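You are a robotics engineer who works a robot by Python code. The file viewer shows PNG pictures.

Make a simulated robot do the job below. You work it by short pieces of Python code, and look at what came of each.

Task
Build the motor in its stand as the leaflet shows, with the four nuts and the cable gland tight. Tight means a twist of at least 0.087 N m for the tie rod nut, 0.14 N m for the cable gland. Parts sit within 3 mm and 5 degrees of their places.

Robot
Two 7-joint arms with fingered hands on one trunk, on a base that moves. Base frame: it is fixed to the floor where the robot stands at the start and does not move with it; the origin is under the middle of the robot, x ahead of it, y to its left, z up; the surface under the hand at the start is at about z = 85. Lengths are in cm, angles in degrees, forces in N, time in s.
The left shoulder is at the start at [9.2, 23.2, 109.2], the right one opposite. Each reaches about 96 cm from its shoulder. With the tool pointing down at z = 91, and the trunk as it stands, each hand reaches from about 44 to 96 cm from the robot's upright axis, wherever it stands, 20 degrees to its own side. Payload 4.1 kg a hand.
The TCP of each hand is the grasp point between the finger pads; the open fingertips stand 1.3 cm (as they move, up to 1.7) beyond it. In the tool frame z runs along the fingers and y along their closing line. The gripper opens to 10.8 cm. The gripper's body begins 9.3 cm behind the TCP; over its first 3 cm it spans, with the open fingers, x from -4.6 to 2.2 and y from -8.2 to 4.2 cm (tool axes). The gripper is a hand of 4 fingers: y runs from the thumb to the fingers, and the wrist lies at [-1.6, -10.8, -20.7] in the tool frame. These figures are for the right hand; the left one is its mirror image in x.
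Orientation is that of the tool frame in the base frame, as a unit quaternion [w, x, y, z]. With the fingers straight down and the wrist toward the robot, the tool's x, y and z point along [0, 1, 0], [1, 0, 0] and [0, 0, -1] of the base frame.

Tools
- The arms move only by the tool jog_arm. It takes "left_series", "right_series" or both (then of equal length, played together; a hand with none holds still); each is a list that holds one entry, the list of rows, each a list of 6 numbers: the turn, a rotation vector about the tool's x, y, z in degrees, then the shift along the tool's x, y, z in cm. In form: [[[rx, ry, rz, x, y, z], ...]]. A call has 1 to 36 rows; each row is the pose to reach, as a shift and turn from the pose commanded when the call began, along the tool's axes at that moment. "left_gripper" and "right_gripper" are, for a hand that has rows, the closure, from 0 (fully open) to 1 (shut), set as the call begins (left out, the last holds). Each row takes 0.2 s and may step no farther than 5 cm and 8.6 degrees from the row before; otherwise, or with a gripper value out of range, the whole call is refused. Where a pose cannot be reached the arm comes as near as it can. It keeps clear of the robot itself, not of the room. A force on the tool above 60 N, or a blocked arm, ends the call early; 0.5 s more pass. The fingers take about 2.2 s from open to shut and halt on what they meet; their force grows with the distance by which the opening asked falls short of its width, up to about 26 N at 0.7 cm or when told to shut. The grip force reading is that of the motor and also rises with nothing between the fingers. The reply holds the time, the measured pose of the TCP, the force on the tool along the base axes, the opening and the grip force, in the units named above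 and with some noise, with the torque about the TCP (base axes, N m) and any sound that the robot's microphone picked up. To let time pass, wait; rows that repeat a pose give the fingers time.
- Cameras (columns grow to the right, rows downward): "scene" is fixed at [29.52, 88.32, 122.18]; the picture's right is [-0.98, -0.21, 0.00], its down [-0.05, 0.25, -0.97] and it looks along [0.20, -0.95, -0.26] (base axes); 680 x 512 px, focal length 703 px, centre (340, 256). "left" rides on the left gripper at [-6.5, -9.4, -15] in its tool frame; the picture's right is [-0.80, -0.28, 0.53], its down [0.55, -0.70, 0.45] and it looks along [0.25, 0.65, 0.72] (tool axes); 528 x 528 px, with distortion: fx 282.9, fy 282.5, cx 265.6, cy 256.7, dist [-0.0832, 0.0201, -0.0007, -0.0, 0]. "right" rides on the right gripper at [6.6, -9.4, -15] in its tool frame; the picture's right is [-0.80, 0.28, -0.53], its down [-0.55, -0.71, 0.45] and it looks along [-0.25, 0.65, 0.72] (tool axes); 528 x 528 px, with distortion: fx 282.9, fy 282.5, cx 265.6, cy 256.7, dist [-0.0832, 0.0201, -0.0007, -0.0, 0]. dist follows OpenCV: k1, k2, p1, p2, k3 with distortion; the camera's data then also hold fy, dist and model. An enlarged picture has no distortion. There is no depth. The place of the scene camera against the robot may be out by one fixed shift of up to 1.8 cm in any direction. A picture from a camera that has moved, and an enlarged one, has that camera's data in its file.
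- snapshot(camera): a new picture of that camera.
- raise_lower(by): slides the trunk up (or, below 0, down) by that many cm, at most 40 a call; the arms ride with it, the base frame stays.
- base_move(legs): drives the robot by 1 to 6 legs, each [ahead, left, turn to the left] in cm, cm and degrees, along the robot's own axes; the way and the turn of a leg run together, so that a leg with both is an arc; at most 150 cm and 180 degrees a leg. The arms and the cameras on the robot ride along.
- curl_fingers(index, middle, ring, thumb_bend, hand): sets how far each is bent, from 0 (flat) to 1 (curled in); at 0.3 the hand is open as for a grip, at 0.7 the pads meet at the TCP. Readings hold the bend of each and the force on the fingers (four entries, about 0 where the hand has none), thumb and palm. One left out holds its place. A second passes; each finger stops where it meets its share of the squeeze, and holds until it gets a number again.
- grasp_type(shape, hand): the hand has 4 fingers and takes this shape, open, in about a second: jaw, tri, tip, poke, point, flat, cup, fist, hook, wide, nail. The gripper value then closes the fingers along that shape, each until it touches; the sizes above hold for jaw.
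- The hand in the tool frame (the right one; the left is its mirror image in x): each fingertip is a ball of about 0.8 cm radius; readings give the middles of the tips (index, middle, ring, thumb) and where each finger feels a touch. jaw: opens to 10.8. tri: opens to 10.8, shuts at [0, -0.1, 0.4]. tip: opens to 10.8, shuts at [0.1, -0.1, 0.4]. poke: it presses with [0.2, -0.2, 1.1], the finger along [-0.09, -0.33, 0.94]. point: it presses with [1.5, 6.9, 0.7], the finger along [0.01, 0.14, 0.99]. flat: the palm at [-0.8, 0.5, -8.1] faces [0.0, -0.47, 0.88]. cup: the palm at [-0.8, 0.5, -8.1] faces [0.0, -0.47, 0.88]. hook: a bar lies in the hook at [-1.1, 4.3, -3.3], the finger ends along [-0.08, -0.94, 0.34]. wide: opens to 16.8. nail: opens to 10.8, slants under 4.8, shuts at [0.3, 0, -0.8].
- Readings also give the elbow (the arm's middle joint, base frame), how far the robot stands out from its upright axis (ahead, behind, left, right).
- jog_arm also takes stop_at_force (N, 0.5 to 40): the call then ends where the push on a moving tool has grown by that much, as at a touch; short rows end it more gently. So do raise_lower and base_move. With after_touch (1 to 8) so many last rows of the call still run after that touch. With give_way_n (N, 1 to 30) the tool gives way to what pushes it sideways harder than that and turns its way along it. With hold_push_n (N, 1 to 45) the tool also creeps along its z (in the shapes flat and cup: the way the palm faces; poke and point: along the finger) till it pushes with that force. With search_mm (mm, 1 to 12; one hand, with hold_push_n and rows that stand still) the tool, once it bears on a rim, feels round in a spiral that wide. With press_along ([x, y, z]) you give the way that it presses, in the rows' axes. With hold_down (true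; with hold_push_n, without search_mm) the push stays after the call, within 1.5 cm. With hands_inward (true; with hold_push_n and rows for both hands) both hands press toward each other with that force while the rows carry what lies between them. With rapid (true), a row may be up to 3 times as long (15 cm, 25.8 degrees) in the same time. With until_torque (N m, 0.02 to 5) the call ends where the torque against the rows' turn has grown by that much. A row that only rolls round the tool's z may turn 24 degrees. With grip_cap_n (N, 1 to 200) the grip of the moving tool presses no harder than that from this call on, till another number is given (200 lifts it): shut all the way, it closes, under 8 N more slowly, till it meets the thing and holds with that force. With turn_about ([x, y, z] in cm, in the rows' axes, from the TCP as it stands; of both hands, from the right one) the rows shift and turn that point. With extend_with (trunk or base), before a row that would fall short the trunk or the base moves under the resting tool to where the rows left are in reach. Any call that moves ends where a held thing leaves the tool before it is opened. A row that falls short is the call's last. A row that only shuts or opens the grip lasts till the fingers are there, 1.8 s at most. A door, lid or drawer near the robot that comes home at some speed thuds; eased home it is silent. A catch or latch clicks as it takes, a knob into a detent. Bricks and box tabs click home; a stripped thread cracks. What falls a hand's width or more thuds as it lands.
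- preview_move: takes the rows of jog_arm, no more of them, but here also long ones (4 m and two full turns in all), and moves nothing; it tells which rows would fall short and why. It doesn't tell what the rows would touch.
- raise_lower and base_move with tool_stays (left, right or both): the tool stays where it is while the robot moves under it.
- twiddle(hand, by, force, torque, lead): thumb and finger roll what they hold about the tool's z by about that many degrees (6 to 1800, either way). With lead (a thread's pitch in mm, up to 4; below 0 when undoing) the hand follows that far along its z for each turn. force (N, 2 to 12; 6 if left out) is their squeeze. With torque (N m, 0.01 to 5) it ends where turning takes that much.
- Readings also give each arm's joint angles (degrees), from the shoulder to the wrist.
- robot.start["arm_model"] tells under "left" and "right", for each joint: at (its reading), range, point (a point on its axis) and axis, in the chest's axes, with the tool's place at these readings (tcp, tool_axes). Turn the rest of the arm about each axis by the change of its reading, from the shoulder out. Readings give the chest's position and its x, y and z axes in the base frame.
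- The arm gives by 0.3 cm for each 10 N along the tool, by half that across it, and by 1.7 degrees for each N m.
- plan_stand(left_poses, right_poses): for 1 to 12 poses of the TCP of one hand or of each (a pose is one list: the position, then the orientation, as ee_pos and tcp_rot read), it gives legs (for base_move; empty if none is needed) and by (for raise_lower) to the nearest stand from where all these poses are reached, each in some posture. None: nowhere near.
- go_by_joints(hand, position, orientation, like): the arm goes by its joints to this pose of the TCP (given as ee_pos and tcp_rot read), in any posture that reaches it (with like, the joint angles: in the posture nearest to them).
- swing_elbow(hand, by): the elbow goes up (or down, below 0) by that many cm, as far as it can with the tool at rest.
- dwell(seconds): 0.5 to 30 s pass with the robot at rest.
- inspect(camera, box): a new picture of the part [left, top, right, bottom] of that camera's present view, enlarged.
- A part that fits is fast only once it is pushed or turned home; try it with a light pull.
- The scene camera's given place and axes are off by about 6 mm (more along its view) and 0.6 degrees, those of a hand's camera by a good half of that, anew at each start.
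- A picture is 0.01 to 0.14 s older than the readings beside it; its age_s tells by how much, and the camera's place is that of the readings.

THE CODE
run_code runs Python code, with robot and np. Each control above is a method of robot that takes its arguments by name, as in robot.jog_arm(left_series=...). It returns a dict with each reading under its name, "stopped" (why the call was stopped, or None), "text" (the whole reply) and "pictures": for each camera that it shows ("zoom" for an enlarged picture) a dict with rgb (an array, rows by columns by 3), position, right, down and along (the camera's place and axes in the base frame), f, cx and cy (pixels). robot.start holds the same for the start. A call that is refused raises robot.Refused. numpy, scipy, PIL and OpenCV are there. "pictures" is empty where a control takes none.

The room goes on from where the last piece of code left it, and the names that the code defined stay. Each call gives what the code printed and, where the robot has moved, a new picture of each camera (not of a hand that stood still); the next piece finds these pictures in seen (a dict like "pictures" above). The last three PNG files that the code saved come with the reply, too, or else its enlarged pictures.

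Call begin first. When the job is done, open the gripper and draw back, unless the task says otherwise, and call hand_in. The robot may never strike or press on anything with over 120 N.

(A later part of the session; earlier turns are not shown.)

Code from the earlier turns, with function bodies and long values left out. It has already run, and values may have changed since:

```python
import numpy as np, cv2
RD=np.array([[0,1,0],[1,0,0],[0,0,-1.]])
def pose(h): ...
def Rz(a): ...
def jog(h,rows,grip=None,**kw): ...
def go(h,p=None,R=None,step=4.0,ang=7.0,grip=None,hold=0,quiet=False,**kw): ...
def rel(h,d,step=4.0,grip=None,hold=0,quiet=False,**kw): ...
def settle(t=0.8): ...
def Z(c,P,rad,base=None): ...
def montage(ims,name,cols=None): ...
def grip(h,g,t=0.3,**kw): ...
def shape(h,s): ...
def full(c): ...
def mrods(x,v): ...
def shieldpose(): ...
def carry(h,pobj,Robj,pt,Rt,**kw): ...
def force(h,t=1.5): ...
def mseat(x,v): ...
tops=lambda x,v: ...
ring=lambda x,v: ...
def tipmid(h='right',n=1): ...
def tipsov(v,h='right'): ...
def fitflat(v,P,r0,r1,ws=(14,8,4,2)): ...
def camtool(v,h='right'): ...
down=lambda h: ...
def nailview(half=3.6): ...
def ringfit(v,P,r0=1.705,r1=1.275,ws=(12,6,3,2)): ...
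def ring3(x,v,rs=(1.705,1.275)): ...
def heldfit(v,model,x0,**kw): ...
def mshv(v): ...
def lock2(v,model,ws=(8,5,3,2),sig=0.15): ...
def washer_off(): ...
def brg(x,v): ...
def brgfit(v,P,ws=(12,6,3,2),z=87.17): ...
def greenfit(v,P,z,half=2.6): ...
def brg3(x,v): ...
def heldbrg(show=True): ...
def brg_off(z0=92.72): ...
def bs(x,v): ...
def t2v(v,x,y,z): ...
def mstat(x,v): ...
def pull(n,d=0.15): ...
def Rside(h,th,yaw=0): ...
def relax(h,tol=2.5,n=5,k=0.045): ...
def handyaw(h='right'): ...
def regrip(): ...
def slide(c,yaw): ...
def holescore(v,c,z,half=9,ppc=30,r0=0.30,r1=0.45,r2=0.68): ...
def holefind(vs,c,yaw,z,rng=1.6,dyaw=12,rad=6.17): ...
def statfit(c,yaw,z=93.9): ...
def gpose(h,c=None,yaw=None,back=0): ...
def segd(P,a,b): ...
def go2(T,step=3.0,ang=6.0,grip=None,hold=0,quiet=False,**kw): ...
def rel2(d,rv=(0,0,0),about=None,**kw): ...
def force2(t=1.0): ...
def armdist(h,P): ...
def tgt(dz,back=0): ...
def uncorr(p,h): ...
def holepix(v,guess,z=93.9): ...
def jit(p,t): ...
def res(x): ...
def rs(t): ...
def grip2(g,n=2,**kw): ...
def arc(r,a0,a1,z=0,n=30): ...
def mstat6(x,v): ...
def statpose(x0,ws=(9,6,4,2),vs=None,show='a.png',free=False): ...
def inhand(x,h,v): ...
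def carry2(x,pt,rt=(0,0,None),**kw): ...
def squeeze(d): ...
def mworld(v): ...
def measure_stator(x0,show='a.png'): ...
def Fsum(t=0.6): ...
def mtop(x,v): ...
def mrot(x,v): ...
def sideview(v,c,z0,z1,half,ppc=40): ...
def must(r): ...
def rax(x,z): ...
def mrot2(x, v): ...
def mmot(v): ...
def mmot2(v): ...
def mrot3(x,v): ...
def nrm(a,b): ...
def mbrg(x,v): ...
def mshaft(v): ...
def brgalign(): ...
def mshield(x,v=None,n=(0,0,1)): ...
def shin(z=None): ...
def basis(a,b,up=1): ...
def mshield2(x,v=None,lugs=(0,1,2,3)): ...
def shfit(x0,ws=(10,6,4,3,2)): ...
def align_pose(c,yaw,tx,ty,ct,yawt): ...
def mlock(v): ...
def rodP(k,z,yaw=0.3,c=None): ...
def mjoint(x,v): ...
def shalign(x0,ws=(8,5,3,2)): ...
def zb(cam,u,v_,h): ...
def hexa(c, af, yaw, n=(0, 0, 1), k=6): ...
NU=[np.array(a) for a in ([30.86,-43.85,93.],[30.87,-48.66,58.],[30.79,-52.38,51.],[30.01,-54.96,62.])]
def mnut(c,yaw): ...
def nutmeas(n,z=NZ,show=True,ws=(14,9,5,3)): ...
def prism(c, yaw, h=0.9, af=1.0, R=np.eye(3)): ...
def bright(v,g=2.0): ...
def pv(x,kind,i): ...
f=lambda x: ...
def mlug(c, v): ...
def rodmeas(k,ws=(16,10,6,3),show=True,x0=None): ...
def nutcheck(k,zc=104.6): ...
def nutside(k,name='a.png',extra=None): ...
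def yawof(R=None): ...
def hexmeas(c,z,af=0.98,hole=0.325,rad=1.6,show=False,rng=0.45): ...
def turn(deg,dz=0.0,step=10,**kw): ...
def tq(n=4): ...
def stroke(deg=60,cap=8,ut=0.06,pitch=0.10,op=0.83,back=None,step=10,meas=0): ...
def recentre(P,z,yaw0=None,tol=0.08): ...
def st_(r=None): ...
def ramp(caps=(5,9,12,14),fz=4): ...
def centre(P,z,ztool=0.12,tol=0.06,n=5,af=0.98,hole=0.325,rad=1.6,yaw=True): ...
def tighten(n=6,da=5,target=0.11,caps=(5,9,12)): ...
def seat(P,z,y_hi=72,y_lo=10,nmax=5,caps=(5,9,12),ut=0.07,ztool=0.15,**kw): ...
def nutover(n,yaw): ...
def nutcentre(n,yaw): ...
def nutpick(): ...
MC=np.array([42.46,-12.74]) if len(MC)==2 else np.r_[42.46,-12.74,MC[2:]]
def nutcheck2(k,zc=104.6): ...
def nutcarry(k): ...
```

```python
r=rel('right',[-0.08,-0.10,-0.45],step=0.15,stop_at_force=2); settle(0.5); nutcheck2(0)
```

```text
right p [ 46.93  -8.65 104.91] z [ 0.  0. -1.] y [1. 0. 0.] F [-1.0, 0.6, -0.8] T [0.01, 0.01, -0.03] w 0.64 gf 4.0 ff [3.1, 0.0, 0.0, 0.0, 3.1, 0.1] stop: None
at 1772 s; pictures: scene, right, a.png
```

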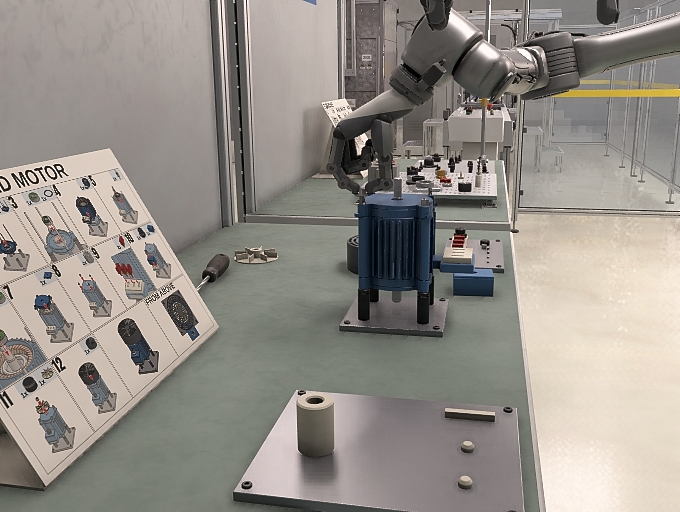

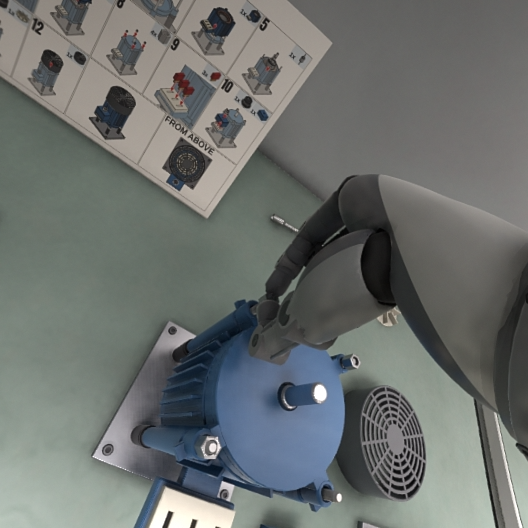

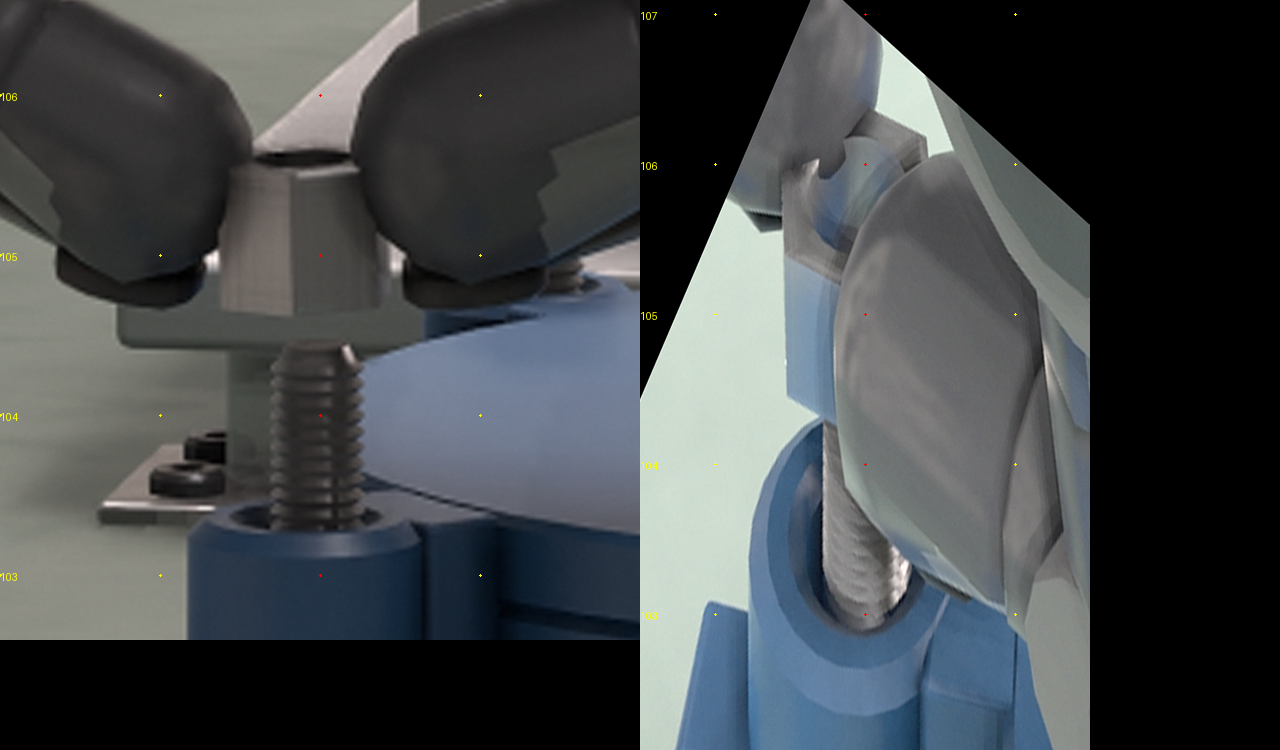

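```python
r=rel('right',[-0.08,0,-0.06],step=0.1,stop_at_force=2); settle(0.5)
r=rel('right',[0,0,-1.0],step=0.1,stop_at_force=2.2); settle(0.5); print(st_())
nutcheck2(0)
```

```text
right p [ 46.73  -8.62 104.64] z [ 0.  0. -1.] y [1. 0. 0.] F [-0.3, 0.2, -0.6] T [-0.01, 0.01, 0.01] w 0.64 gf 3.8 ff [3.0, 0.0, 0.0, 0.0, 3.1, 0.0] stop: None
right p [ 46.66  -8.79 103.88] z [-0. -0. -1.] y [ 1. -0. -0.] F [2.3, 0.7, 0.4] T [0.0, 0.04, -0.02] w 0.69 gf 3.6 ff [4.6, 0.0, 0.0, 0.0, 2.4, 0.0] stop: stopped in row 10 (right hand): the force on the tool changed by as much as was asked; the commanded pose now lies on the row's line, as far along as the tool got
z 103.89 yaw -0.0 w 0.69 ff [4.5, 2.3] touch [[0.28, 0.54, -0.79], [0.18, -0.29, -0.75]] tips [[0.3, 1.19, -0.83], [0.2, -1.08, -0.88]]
at 1776 s; pictures: scene, right, a.png
```

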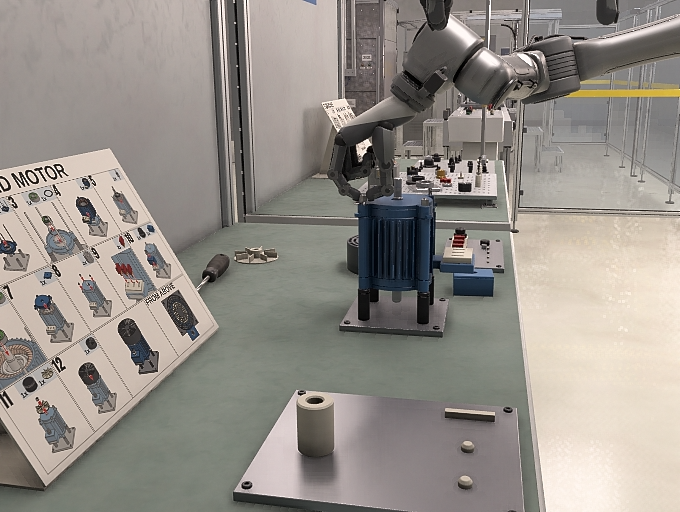

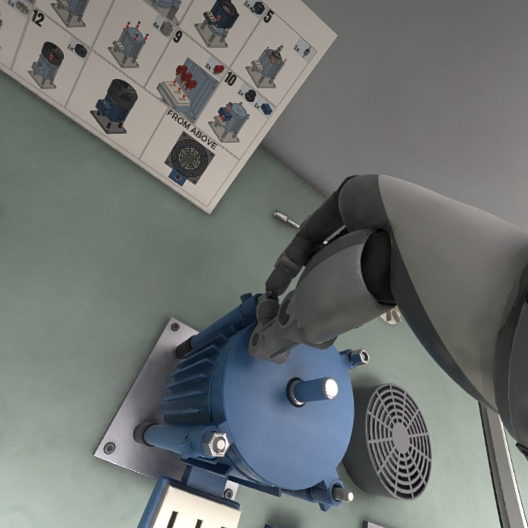

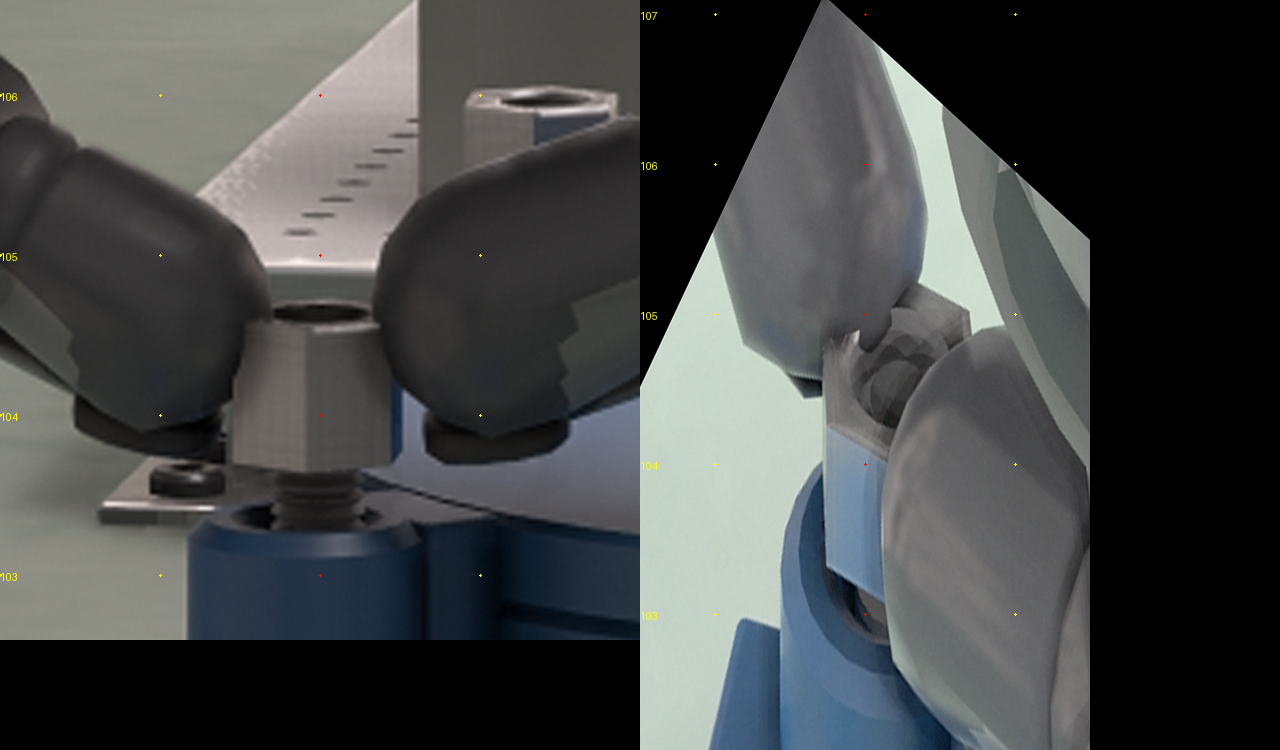

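```python
jog('right',[[0]*6]*3,grip=0.82); must(rel('right',[0,0,7],step=1.2))
n=NU[3]; Rn=Rz(62)@RD
must(go('right',[31,-40,110],Rz(30)@RD,step=4,ang=8)); shape('right','tip'); grip('right',0.85)
must(go('right',[n[0],n[1],96],Rn,step=3,ang=8)); must(go('right',[n[0],n[1],88.9],Rn,step=2)); settle(0.5)
x=[n[0],n[1],62]
for zt in (88.4,87.9,87.55):
    x,t,Rc=hexmeas(x,86.97); d=Rc@np.r_[t[:2]-np.array([0.08,-0.05]),0]; p=pose('right')[0]
    r=rel('right',[d[0]*0.9,d[1]*0.9,zt-p[2]],step=0.3,stop_at_force=2,quiet=True); settle(0.5)
    if r['stopped']: print(r['stopped']); break
x,t,Rc=hexmeas(x,86.97); montage([hexmeas.im,Z('right',[n[0],n[1],87],4)['rgb']],'n.png'); print(st_())
```

```text
right p [ 46.64  -8.63 111.2 ] z [ 0.  0. -1.] y [1. 0. 0.] F [-0.9, -0.3, -0.1] T [0.01, -0.01, 0.0] w 1.95 gf 0.2 ff [0.0, 0.1, 0.0, 0.0, 0.0, 0.0] stop: None
right p [ 30.8  -39.86 109.95] z [ 0.  0. -1.] y [0.86 0.5  0.  ] F [0.0, -0.4, 0.3] T [0.0, -0.04, 0.01] w 1.95 gf 0.0 ff [0.0, 0.0, 0.1, 0.0, 0.0, 0.1] stop: None
grip 0.85 w 1.59 gf 0.1 ff [0.0, 0.1, 0.0, 0.0, 0.0, 0.0] tips [[0.09, 1.49, 0.41], [-0.9, -0.38, -5.12], [-2.7, -0.74, -5.94], [0.02, -1.64, 0.28]] F [0.1, -0.3, 0.2]
right p [ 30.12 -55.36  96.04] z [ 0.    0.01 -1.  ] y [0.47 0.88 0.01] F [-0.3, 1.0, 0.7] T [0.0, -0.04, -0.01] w 1.59 gf 0.0 ff [0.0, 0.1, 0.1, 0.1, 0.0, 0.0] stop: None
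right p [ 30.03 -54.76  88.83] z [ 0. -0. -1.] y [ 0.47  0.88 -0.  ] F [-1.3, 0.6, -0.5] T [0.02, 0.01, 0.01] w 1.59 gf 0.1 ff [0.0, 0.1, 0.0, 0.1, 0.0, 0.0] stop: None
hex [ 30.02 -54.7   58.  ] score 4.54 in tool [-0.03  0.1   1.91] yaw 62.0
hex [ 29.95 -54.7    0.  ] score 4.30 in tool [ 0.14 -0.23  1.38] yaw 61.9
hex [ 30.   -54.84   0.  ] score 5.17 in tool [ 0.12 -0.08  0.83] yaw 62.0
hex [ 30.05 -54.81   0.  ] score 5.20 in tool [ 0.01 -0.08  0.58] yaw 62.0
z 87.52 yaw 62.1 w 1.59 ff [0.0, 0.1] touch [[0.28, 0.54, -0.79], [0.18, -0.29, -0.75]] tips [[0.09, 1.49, 0.41], [0.02, -1.64, 0.28]]
at 1794 s; pictures: scene, right, n.png
```

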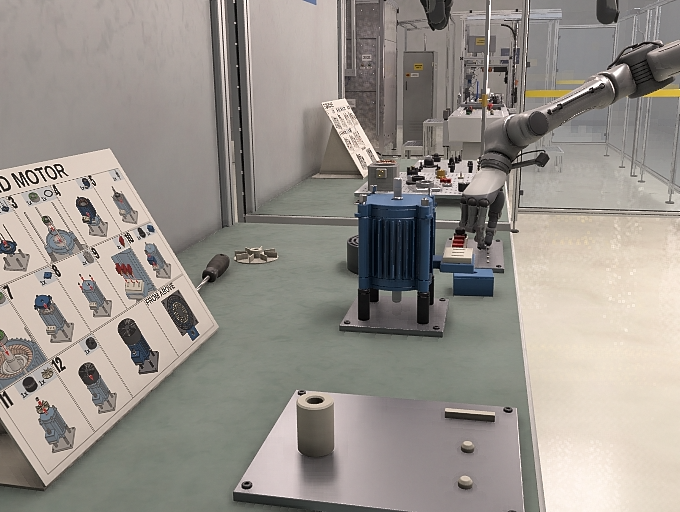

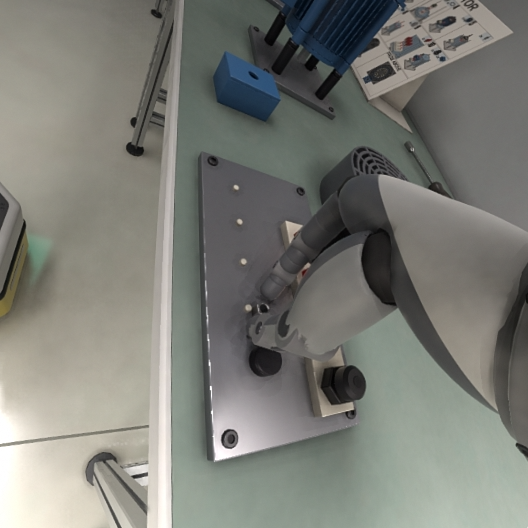

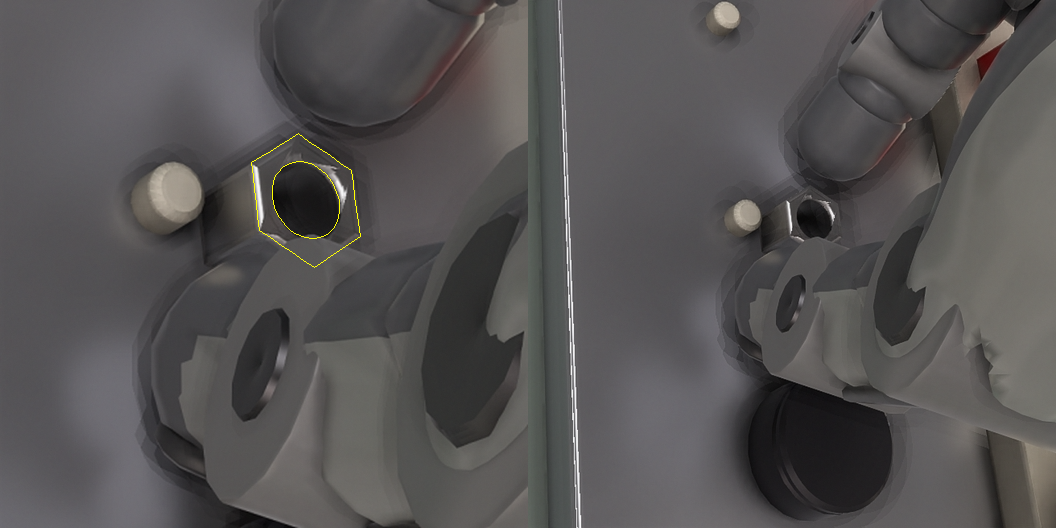

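```python
r=jog('right',[[0]*6]*8,hold_push_n=2.5); print(r['stopped'],r['right_wrist_force'],r['right_finger forces'],st_())
r=jog('right',[[0]*6]*8,grip=1.0,grip_cap_n=2.5,hold_push_n=2.5); print(r['stopped'],r['right_wrist_force'],st_())
must(rel('right',[0.3,0.1,0.2],step=0.15)); print(st_())
must(rel('right',[0.75,3.2,0],step=0.4)); print(st_())
must(turn(-33,0,step=5)); print(st_())
r=rel('right',[0,0,-0.3],step=0.1,stop_at_force=2)
jog('right',[[0]*6]*4,grip=0.8); must(rel('right',[0,0,3],step=0.6)); settle(0.5)
p=pose('right')[0]
x,t,Rc=hexmeas(p,86.97); montage([hexmeas.im,Z('right',[30.5,-54,87],6)['rgb']],'n.png')
```

```text
None [-0.5, -0.2, 2.8] [2.9, 0.0, 0.1, 0.1, 0.0, 0.0] z 87.44 yaw 62.1 w 1.60 ff [2.9, 0.0] touch [[0.27, 1.79, 1.45], None] tips [[-0.01, 1.44, 0.49], [0.02, -1.64, 0.28]]
None [-0.1, 0.3, 2.0] z 87.43 yaw 62.0 w 0.64 ff [3.8, 2.5] touch [[0.22, 0.69, 0.78], [0.01, -0.52, 0.49]] tips [[0.09, 1.09, 0.36], [-0.02, -1.31, 0.26]]
right p [ 30.39 -54.77  87.49] z [ 0. -0. -1.] y [ 0.47  0.88 -0.  ] F [0.0, -0.4, 1.1] T [-0.03, 0.04, -0.01] w 0.62 gf 2.5 ff [2.5, 0.1, 0.0, 0.1, 2.3, 0.0] stop: None
z 87.49 yaw 62.1 w 0.62 ff [2.5, 2.3] touch [[0.08, 0.39, 0.49], [0.04, -0.66, 0.48]] tips [[0.09, 1.09, 0.36], [-0.02, -1.31, 0.26]]
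right p [ 31.26 -51.63  87.35] z [ 0.   -0.01 -1.  ] y [ 0.47  0.88 -0.  ] F [-0.5, -0.4, 0.6] T [-0.02, -0.01, -0.03] w 0.83 gf 2.2 ff [2.8, 0.1, 0.0, 0.1, 2.4, 0.0] stop: None
z 87.35 yaw 62.1 w 0.83 ff [2.8, 2.4] touch [[0.26, 0.52, 0.6], [-0.02, -0.61, 0.5]] tips [[0.09, 1.09, 0.36], [-0.02, -1.31, 0.26]]
z 87.49 yaw 95.2 w 0.83 ff [2.2, 2.0] touch [[0.1, 0.42, 0.51], [0.01, -0.56, 0.46]] tips [[0.09, 1.09, 0.36], [-0.02, -1.31, 0.26]]
right p [ 31.18 -51.46  87.4 ] z [-0. -0. -1.] y [-0.09  1.   -0.  ] F [0.1, 0.2, 0.7] T [0.0, -0.03, 0.01] w 0.84 gf 2.6 ff [2.5, 0.0, 0.0, 0.0, 2.4, 0.0] stop: stopped in row 3 (right hand): the force on the tool changed by as much as was asked; the commanded pose now lies on the row's line, as far along as the tool got
right p [ 31.28 -51.42  90.47] z [-0. -0. -1.] y [-0.09  1.   -0.  ] F [0.1, 0.2, 0.4] T [0.0, -0.02, -0.01] w 2.17 gf 0.1 ff [0.0, 0.1, 0.1, 0.0, 0.0, 0.0] stop: None
hex [ 31.02 -51.27  36.  ] score 5.36 in tool [ 0.08 -0.05  3.41] yaw 95.1
at 1808 s; pictures: scene, right, n.png
```

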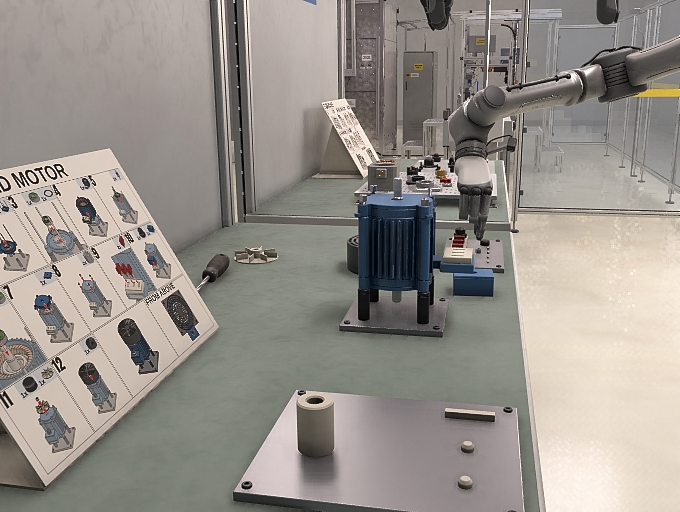

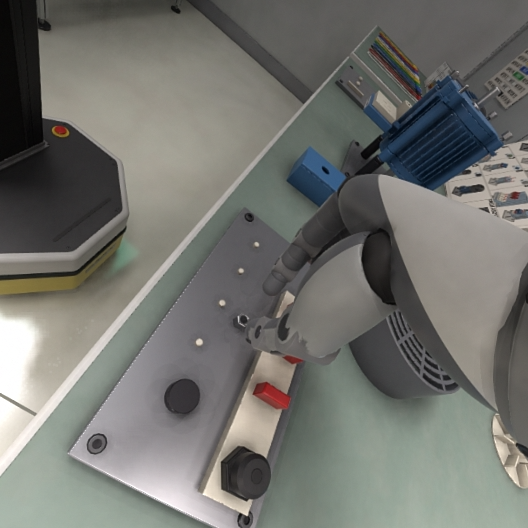

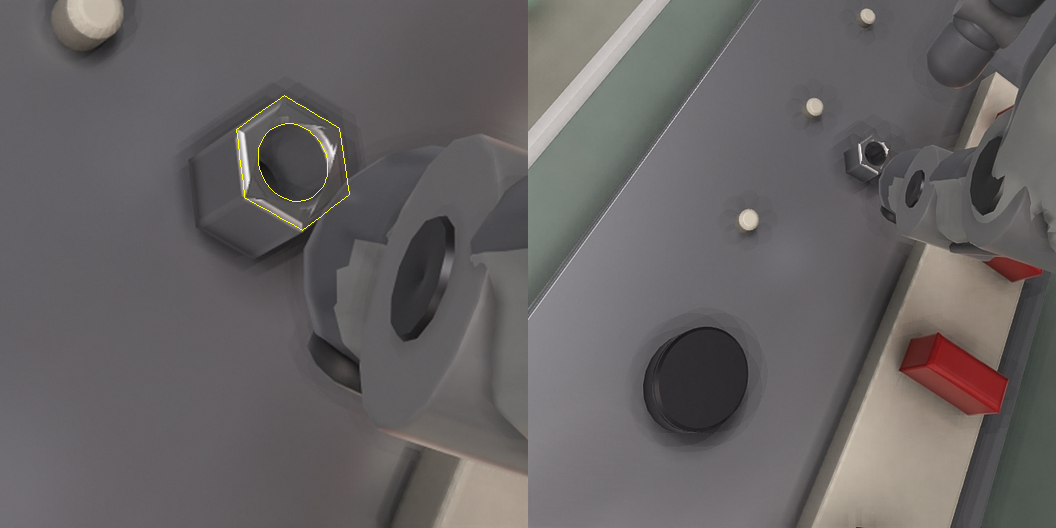

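```python
must(rel('right',[0,0,4],step=1.5)); shape('right','nail'); grip('right',0.81)
must(go('right',[31.2,-51.4,88.2],Rz(96)@RD,step=2)); settle(0.5)
nutcentre([31.05,-51.3],96)
nutpick(); nutcarry(2); nutcheck2(2)
```

```text
right p [ 31.11 -51.63  94.47] z [-0. -0. -1.] y [-0.09  1.   -0.  ] F [-0.6, -0.3, -0.5] T [0.04, 0.0, 0.01] w 2.17 gf 0.1 ff [0.0, 0.1, 0.0, 0.0, 0.0, 0.0] stop: None
grip 0.81 w 2.11 gf 0.1 ff [0.0, 0.0, 0.1, 0.0, 0.0, 0.1] tips [[0.17, 1.8, -0.73], [-0.89, -0.48, -5.1], [-2.78, -0.79, -5.96], [-0.04, -1.87, -0.91]] F [-0.3, -0.6, -0.2]
right p [ 31.04 -51.23  88.21] z [ 0.  0. -1.] y [-0.11  0.99  0.  ] F [-0.2, -0.4, -0.3] T [0.0, 0.01, 0.01] w 2.11 gf 0.1 ff [0.1, 0.1, 0.0, 0.1, 0.0, 0.0] stop: None
hex [ 31.02 -51.46  38.  ] score 3.50 in tool [ 0.01 -0.29  1.17] yaw 96.2
hex [ 30.95 -51.45  36.  ] score 4.79 in tool [ 0.24 -0.12  0.64] yaw 96.2
hex [ 31.04 -51.43  36.  ] score 5.37 in tool [ 0.23 -0.09  0.01] yaw 96.2
hex [ 31.01 -51.49  38.  ] score 6.16 in tool [ 0.18 -0.05 -0.35] yaw 96.1
None [0.2, 0.0, 4.6] [5.5, 0.0, 0.1, 0.1, 0.1, 0.1] z 86.19 yaw 96.1 w 2.13 ff [5.5, 0.1] touch [[0.65, 1.45, 0.05], None] tips [[0.22, 1.72, -0.84], [-0.04, -1.87, -0.91]]
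None [-0.5, 0.8, 3.1] z 86.19 yaw 96.1 w 0.57 ff [7.9, 4.0] touch [[0.43, 0.66, -0.4], [0.19, -0.42, -0.78]] tips [[0.28, 1.02, -0.8], [0.25, -1.23, -0.94]]
z 89.07 yaw 96.1 w 0.51 ff [3.6, 3.6] touch [[0.3, 0.6, -0.79], [0.23, -0.57, -0.79]] tips [[0.42, 1.02, -0.74], [0.21, -1.24, -0.8]]
right p [ 37.84 -17.37 105.28] z [-0.  0. -1.] y [ 1.  0. -0.] F [-0.1, 0.4, 0.0] T [0.06, 0.01, 0.02] w 0.65 gf 4.4 ff [3.7, 0.0, 0.0, 0.1, 3.6, 0.1] stop: None
z 105.28 yaw 0.2 w 0.57 ff [3.5, 3.4] touch [[0.39, 0.43, -0.74], [0.22, -0.55, -0.85]] tips [[0.34, 0.96, -0.81], [0.14, -1.22, -0.74]]
at 1833 s; pictures: scene, right, n.png, a.png
```

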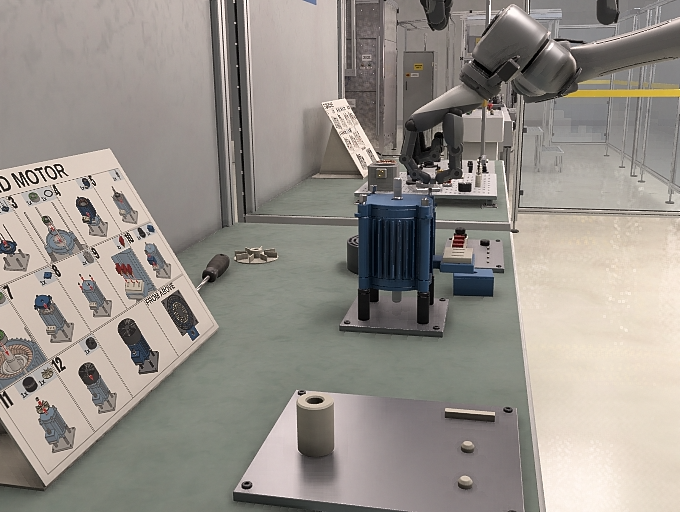

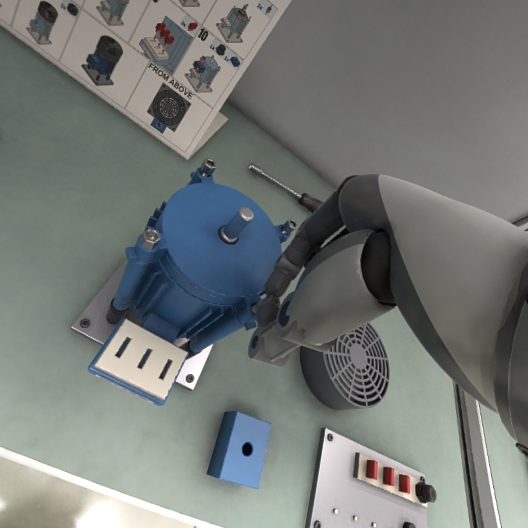

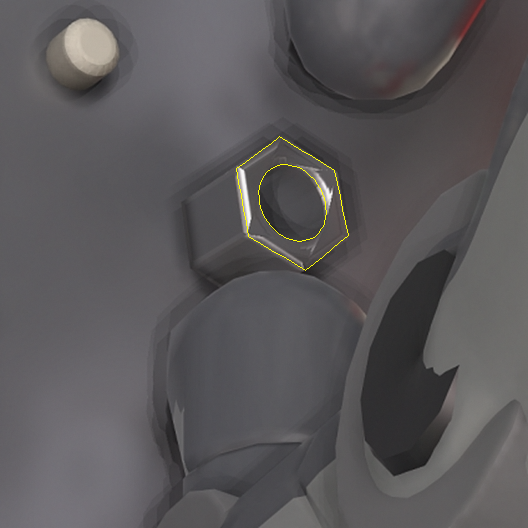

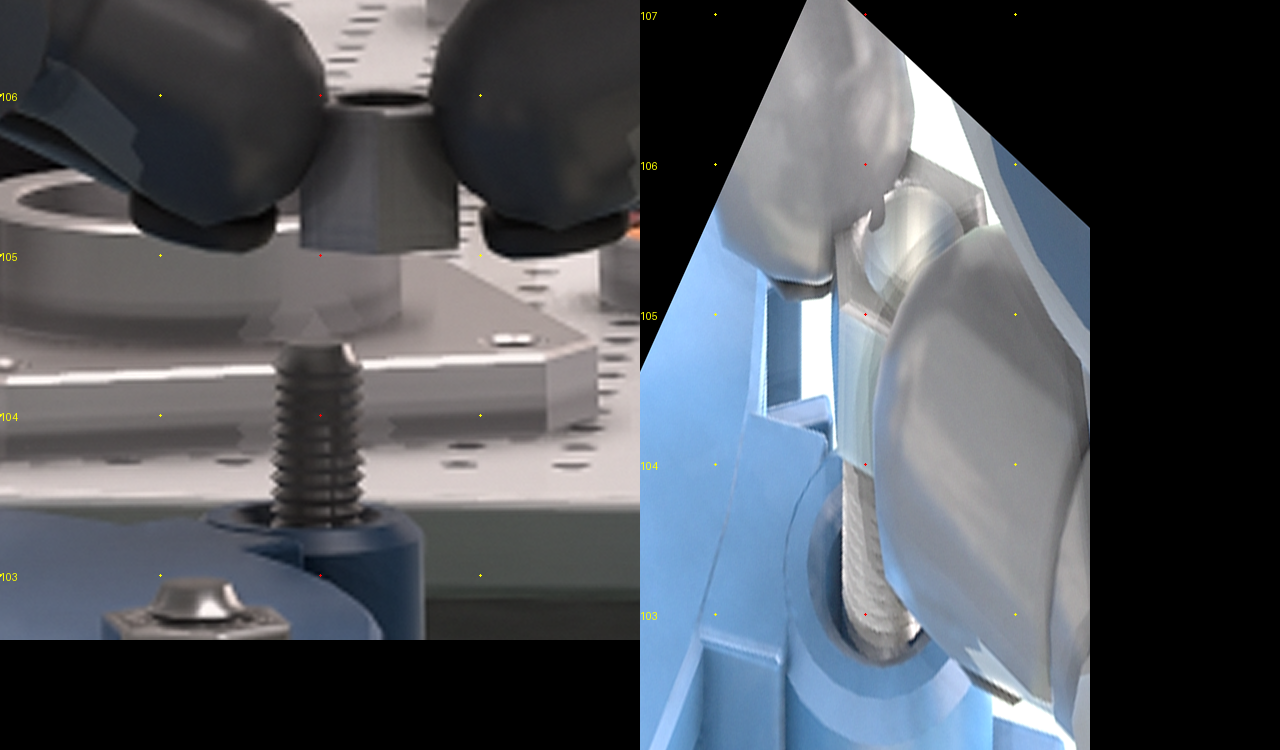

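```python
r=rel('right',[0.34,-0.07,-0.33],step=0.15,stop_at_force=2); settle(0.5); nutcheck2(2)
```

```text
right p [ 38.23 -17.32 104.93] z [-0.  0. -1.] y [ 1.  0. -0.] F [0.3, -0.3, 0.2] T [-0.02, -0.01, 0.02] w 0.57 gf 3.4 ff [3.8, 0.0, 0.0, 0.0, 3.7, 0.1] stop: None
at 1835 s; pictures: scene, right, a.png
```

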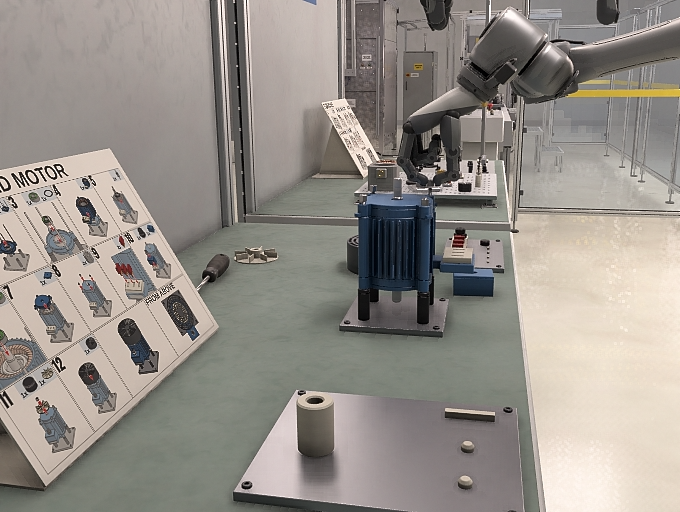

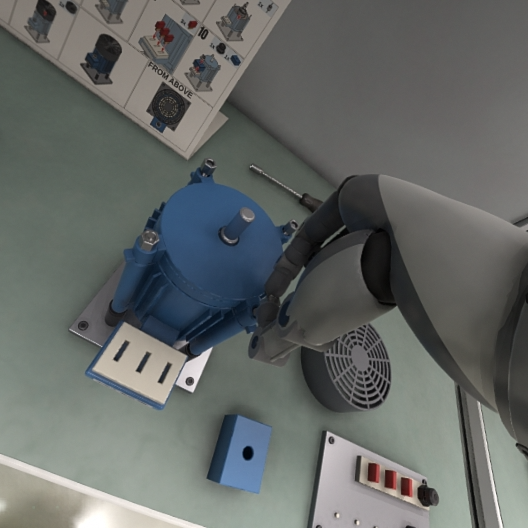

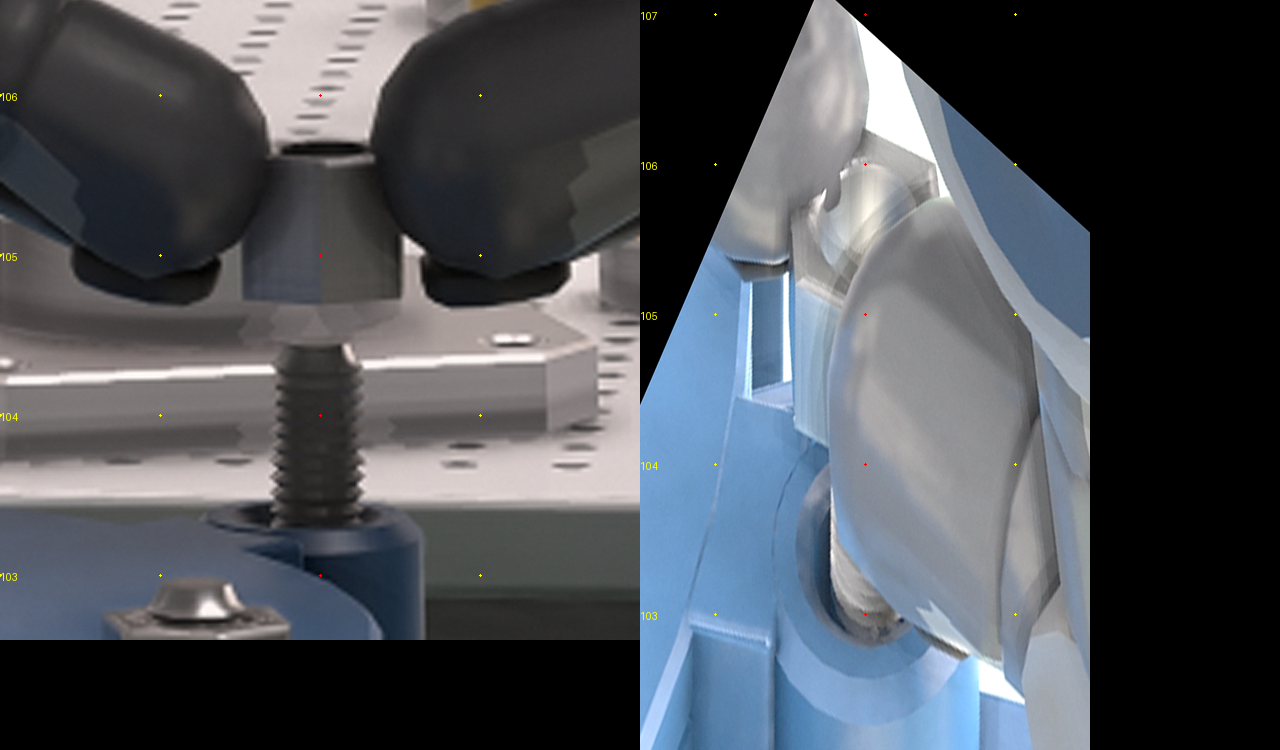

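```python
r=rel('right',[0,-0.06,-0.1],step=0.1,stop_at_force=2)
r=rel('right',[0,0,-1.05],step=0.1,stop_at_force=2.2); settle(0.5); print(st_())
nutcheck2(2)
```

```text
right p [ 38.12 -17.42 104.82] z [-0.  0. -1.] y [ 1.  0. -0.] F [0.5, 0.3, 0.3] T [0.02, 0.0, -0.01] w 0.63 gf 4.0 ff [3.8, 0.0, 0.1, 0.0, 3.8, 0.0] stop: None
right p [ 38.16 -17.34 103.95] z [-0.  0. -1.] y [ 1.  0. -0.] F [-2.0, -1.0, 0.5] T [0.04, -0.02, 0.03] w 0.57 gf 4.4 ff [3.2, 0.0, 0.0, 0.0, 4.2, 0.0] stop: stopped in row 10 (right hand): the force on the tool changed by as much as was asked; the commanded pose now lies on the row's line, as far along as the tool got
z 103.96 yaw 0.2 w 0.57 ff [3.0, 4.1] touch [[0.32, 0.4, -0.81], [0.18, -0.59, -0.76]] tips [[0.34, 0.96, -0.81], [0.17, -1.2, -0.75]]
at 1839 s; pictures: scene, right, a.png
```

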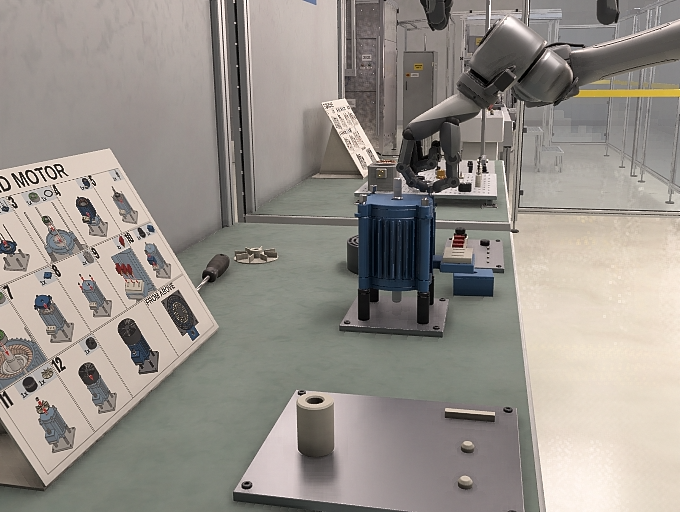

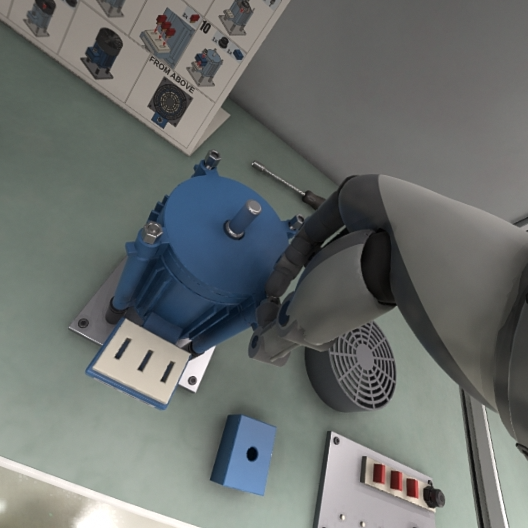

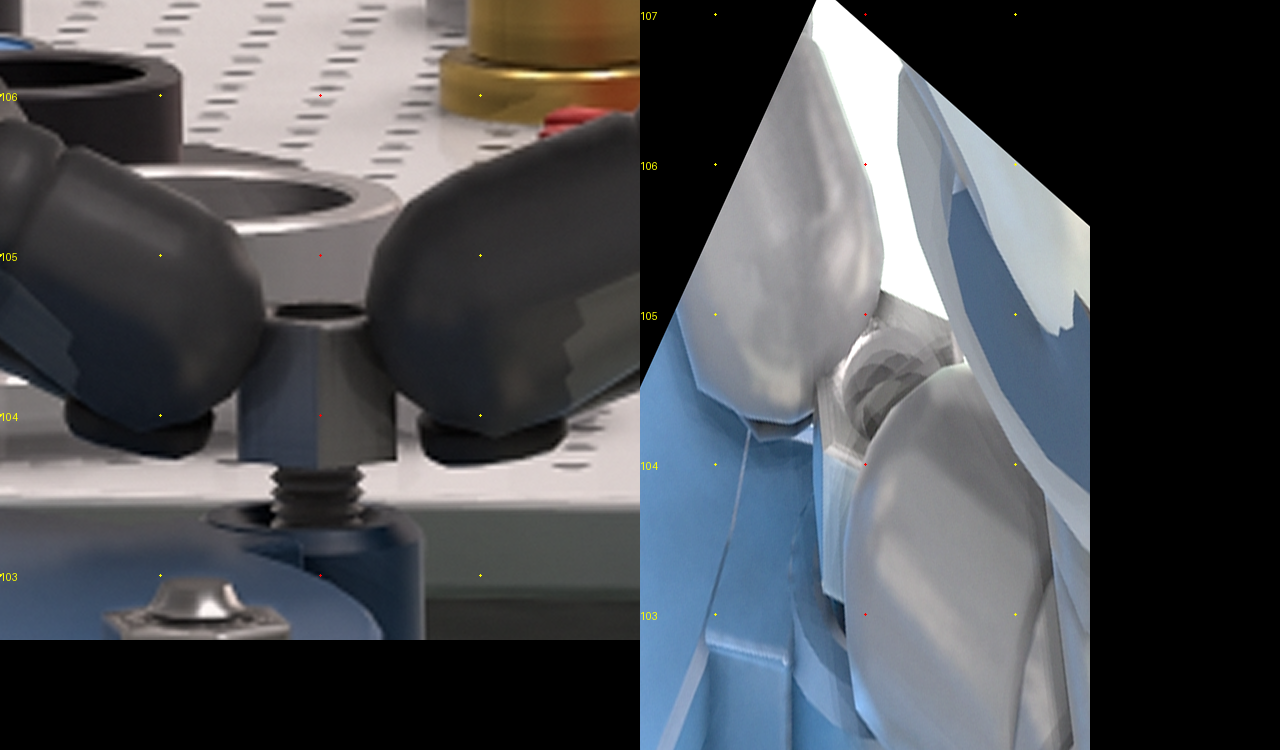

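```python
jog('right',[[0]*6]*3,grip=0.82); must(rel('right',[0,0,5],step=1.2)); shape('right','tip'); grip('right',0.82)
PT=np.array([0.1,-0.05,0.4])
def tonut(k,yaw,z=104.72):
    P=rodP(k,104.33); p,R=pose('right')
    if p[2]<108.5: must(rel('right',[0,0,109-p[2]],step=1.5,quiet=True))
    must(go('right',[P[0],P[1],109],Rz(yaw)@RD,step=3,ang=8,quiet=True)); must(go('right',[P[0],P[1],106.2],Rz(yaw)@RD,step=1,quiet=True)); settle(0.5)
    x,t,Rc=hexmeas(P,104.6); d=Rc@np.r_[t[:2]-PT[:2],0]; p=pose('right')[0]
    must(rel('right',[d[0],d[1],z+0.1-p[2]],step=0.3,stop_at_force=2.5,quiet=True)); settle(0.5)
def run(k,n,ztop,y_hi=100,span=120,zt=104.72,cap=5):
    P=rodP(k,104.33)
    for j in range(n):
        x,t,Rc=hexmeas(P,ztop); e=t[:2]-PT[:2]
        dy=((x[2]-y_hi+30)%60)-30+y_hi-yawof(Rc)
        if abs(dy)>3: turn(-dy,0)
        ez=pose('right')[0][2]-zt
        if np.linalg.norm(e)>0.1 or abs(ez)>0.1:
            d=Rc@np.r_[e*0.6,0]; rel('right',[d[0],d[1],-ez*0.6],step=0.3,quiet=True)
        r=jog('right',[[0]*6]*6,grip=1.0,grip_cap_n=cap); y0=yawof(); s='w %.2f F %s'%(r['right_gripper_width'],r['right_mean force'])
        sp=span+np.clip(y0-y_hi,-15,15)+3
        r=turn(sp,0,step=10,until_torque=0.08); y1=yawof(); st=r['stopped']
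        print('   ',s,'-> %.0f..%.0f'%(y0,y1),'T',r['right_torque'],'F',r['right_wrist_force'],st_()[:60],st or '')
        jog('right',[[0]*6]*3,grip=0.82); ztop-=0.1*(y0-y1)/360
        if st: return st
        turn(y1-y_hi,0,step=20); settle(0.5)
def nutheights():
    vs=Z('scene',[MC[0],MC[1],103.8],4.6)
    montage([sideview(vs,rodP(k,104),102.8,105.3,1.25,160) for k in range(4)],'h.png',4)
tonut(2,100); run(2,4,104.62)
nutheights()
```

```text
right p [ 38.23 -17.25 109.  ] z [-0.  0. -1.] y [ 1.  0. -0.] F [0.0, 0.3, -0.4] T [0.01, -0.03, -0.01] w 2.01 gf 0.0 ff [0.0, 0.0, 0.0, 0.1, 0.0, 0.0] stop: None
grip 0.82 w 2.16 gf 0.0 ff [0.1, 0.0, 0.1, 0.1, 0.0, 0.0] tips [[0.05, 1.66, 0.41], [-1.03, -0.45, -5.07], [-2.67, -0.8, -5.94], [-0.12, -1.78, 0.28]] F [-0.3, 0.7, -0.2]
hex [ 38.07 -16.9    6.  ] score 5.78 in tool [0.11 0.15 1.72] yaw 100.0
hex [ 38.02 -17.13   4.  ] score 5.93 in tool [ 0.09 -0.35  0.06] yaw 100.0
    w 0.81 F [-0.01, 0.22, 0.16] -> 124..-14 T [0.0, -0.04, 0.02] F [0.9, -2.9, 0.4] z 104.67 yaw -14.1 w 0.83 ff [4.5, 4.2] touch [[-0.02, 0.38, 
hex [ 37.99 -17.13  54.  ] score 6.06 in tool [ 0.07 -0.14  0.11] yaw 99.9
    w 0.85 F [0.27, 0.13, -0.05] -> 114..-23 T [-0.04, -0.04, -0.03] F [1.3, -2.0, 0.8] z 104.68 yaw -22.8 w 0.52 ff [4.8, 3.5] touch [[0.09, 0.4, 0 
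hex [ 37.94 -16.85  48.  ] score 6.19 in tool [ 0.23 -0.14  0.16] yaw 99.8
    w 0.43 F [-0.03, 0.1, 0.17] -> 108..-23 T [-0.02, -0.01, 0.01] F [2.3, 0.8, 0.2] z 104.69 yaw -23.3 w 0.55 ff [5.2, 2.4] touch [[0.1, 0.44, 0 
hex [ 38.05 -17.06  48.  ] score 6.12 in tool [ 0.12 -0.14  0.05] yaw 100.0
    w 0.32 F [0.29, 0.21, 0.05] -> 108..-23 T [-0.01, 0.02, 0.01] F [0.0, -1.5, 0.9] z 104.74 yaw -23.0 w 0.06 ff [4.2, 3.2] touch [[0.08, 0.4, 0
at 1897 s; pictures: scene, right, h.png
```

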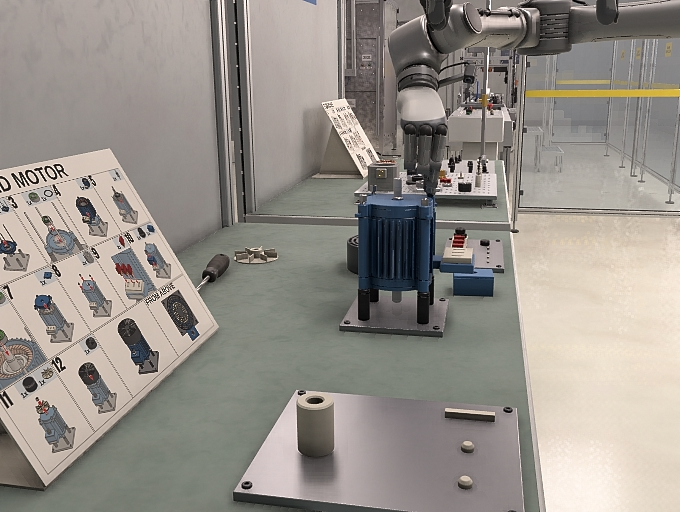

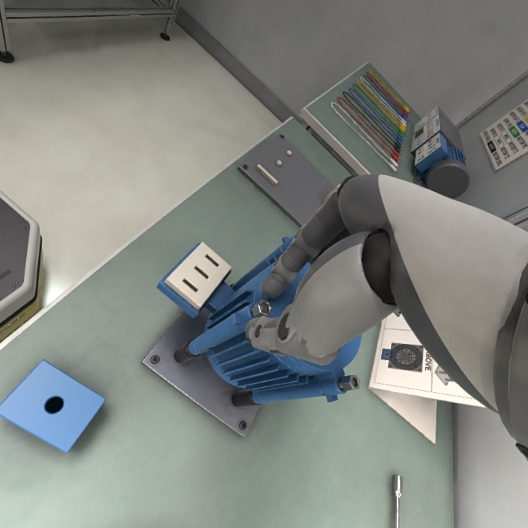

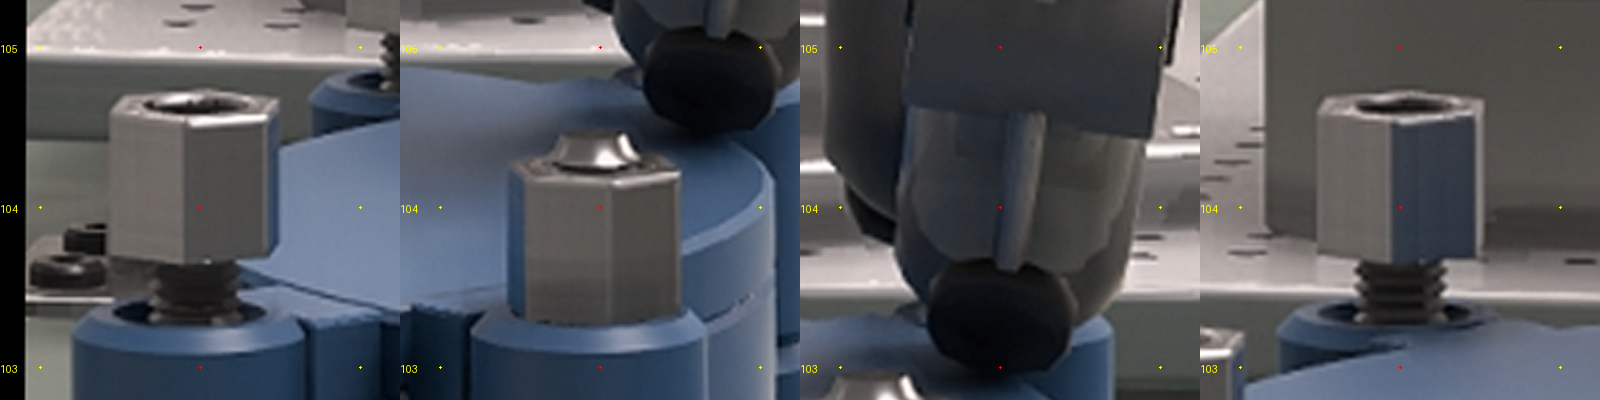

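```python
run(2,5,104.48,zt=104.66)
turn(yawof()-0,0,step=20); settle(0.5); nutheights()
```

```text
hex [ 37.82 -16.85  48.  ] score 6.15 in tool [ 0.08 -0.14  0.27] yaw 99.9
    w 0.65 F [-0.27, 0.96, 0.13] -> 108..-23 T [-0.03, -0.01, 0.0] F [3.1, 0.8, 2.5] z 104.71 yaw -22.8 w 0.28 ff [5.3, 2.9] touch [[0.09, 0.35,  
hex [ 37.98 -17.07  48.  ] score 6.19 in tool [ 0.17 -0.03  0.15] yaw 99.7
    w 0.71 F [0.21, 0.4, 0.24] -> 108..-23 T [0.01, -0.04, 0.0] F [1.6, -0.8, 0.2] z 104.59 yaw -23.2 w 0.16 ff [5.7, 3.4] touch [[0.07, 0.4, 0 
hex [ 37.94 -16.97  46.  ] score 6.20 in tool [0.13 0.02 0.3 ] yaw 100.2
    w 0.25 F [0.36, -0.27, 0.25] -> 106..-23 T [-0.03, 0.01, 0.0] F [0.7, 0.4, 0.8] z 104.72 yaw -23.0 w 0.09 ff [5.2, 4.4] touch [[0.11, 0.46,  
hex [ 37.92 -16.87  46.  ] score 6.01 in tool [0.16 0.14 0.31] yaw 100.4
    w 0.70 F [0.5, -0.58, 0.23] -> 106..-23 T [0.02, 0.02, 0.04] F [-0.8, -1.9, 0.2] z 104.68 yaw -22.8 w 0.76 ff [3.7, 4.5] touch [[0.12, 0.43,  
hex [ 37.82 -17.04  48.  ] score 6.15 in tool [ 0.21 -0.04  0.19] yaw 100.3
    w 0.36 F [0.44, -0.03, 0.14] -> 108..-23 T [0.0, -0.05, 0.03] F [2.7, 1.0, 1.8] z 104.62 yaw -22.8 w 0.44 ff [6.7, 4.4] touch [[0.05, 0.57,
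at 1956 s; pictures: scene, right, h.png
```

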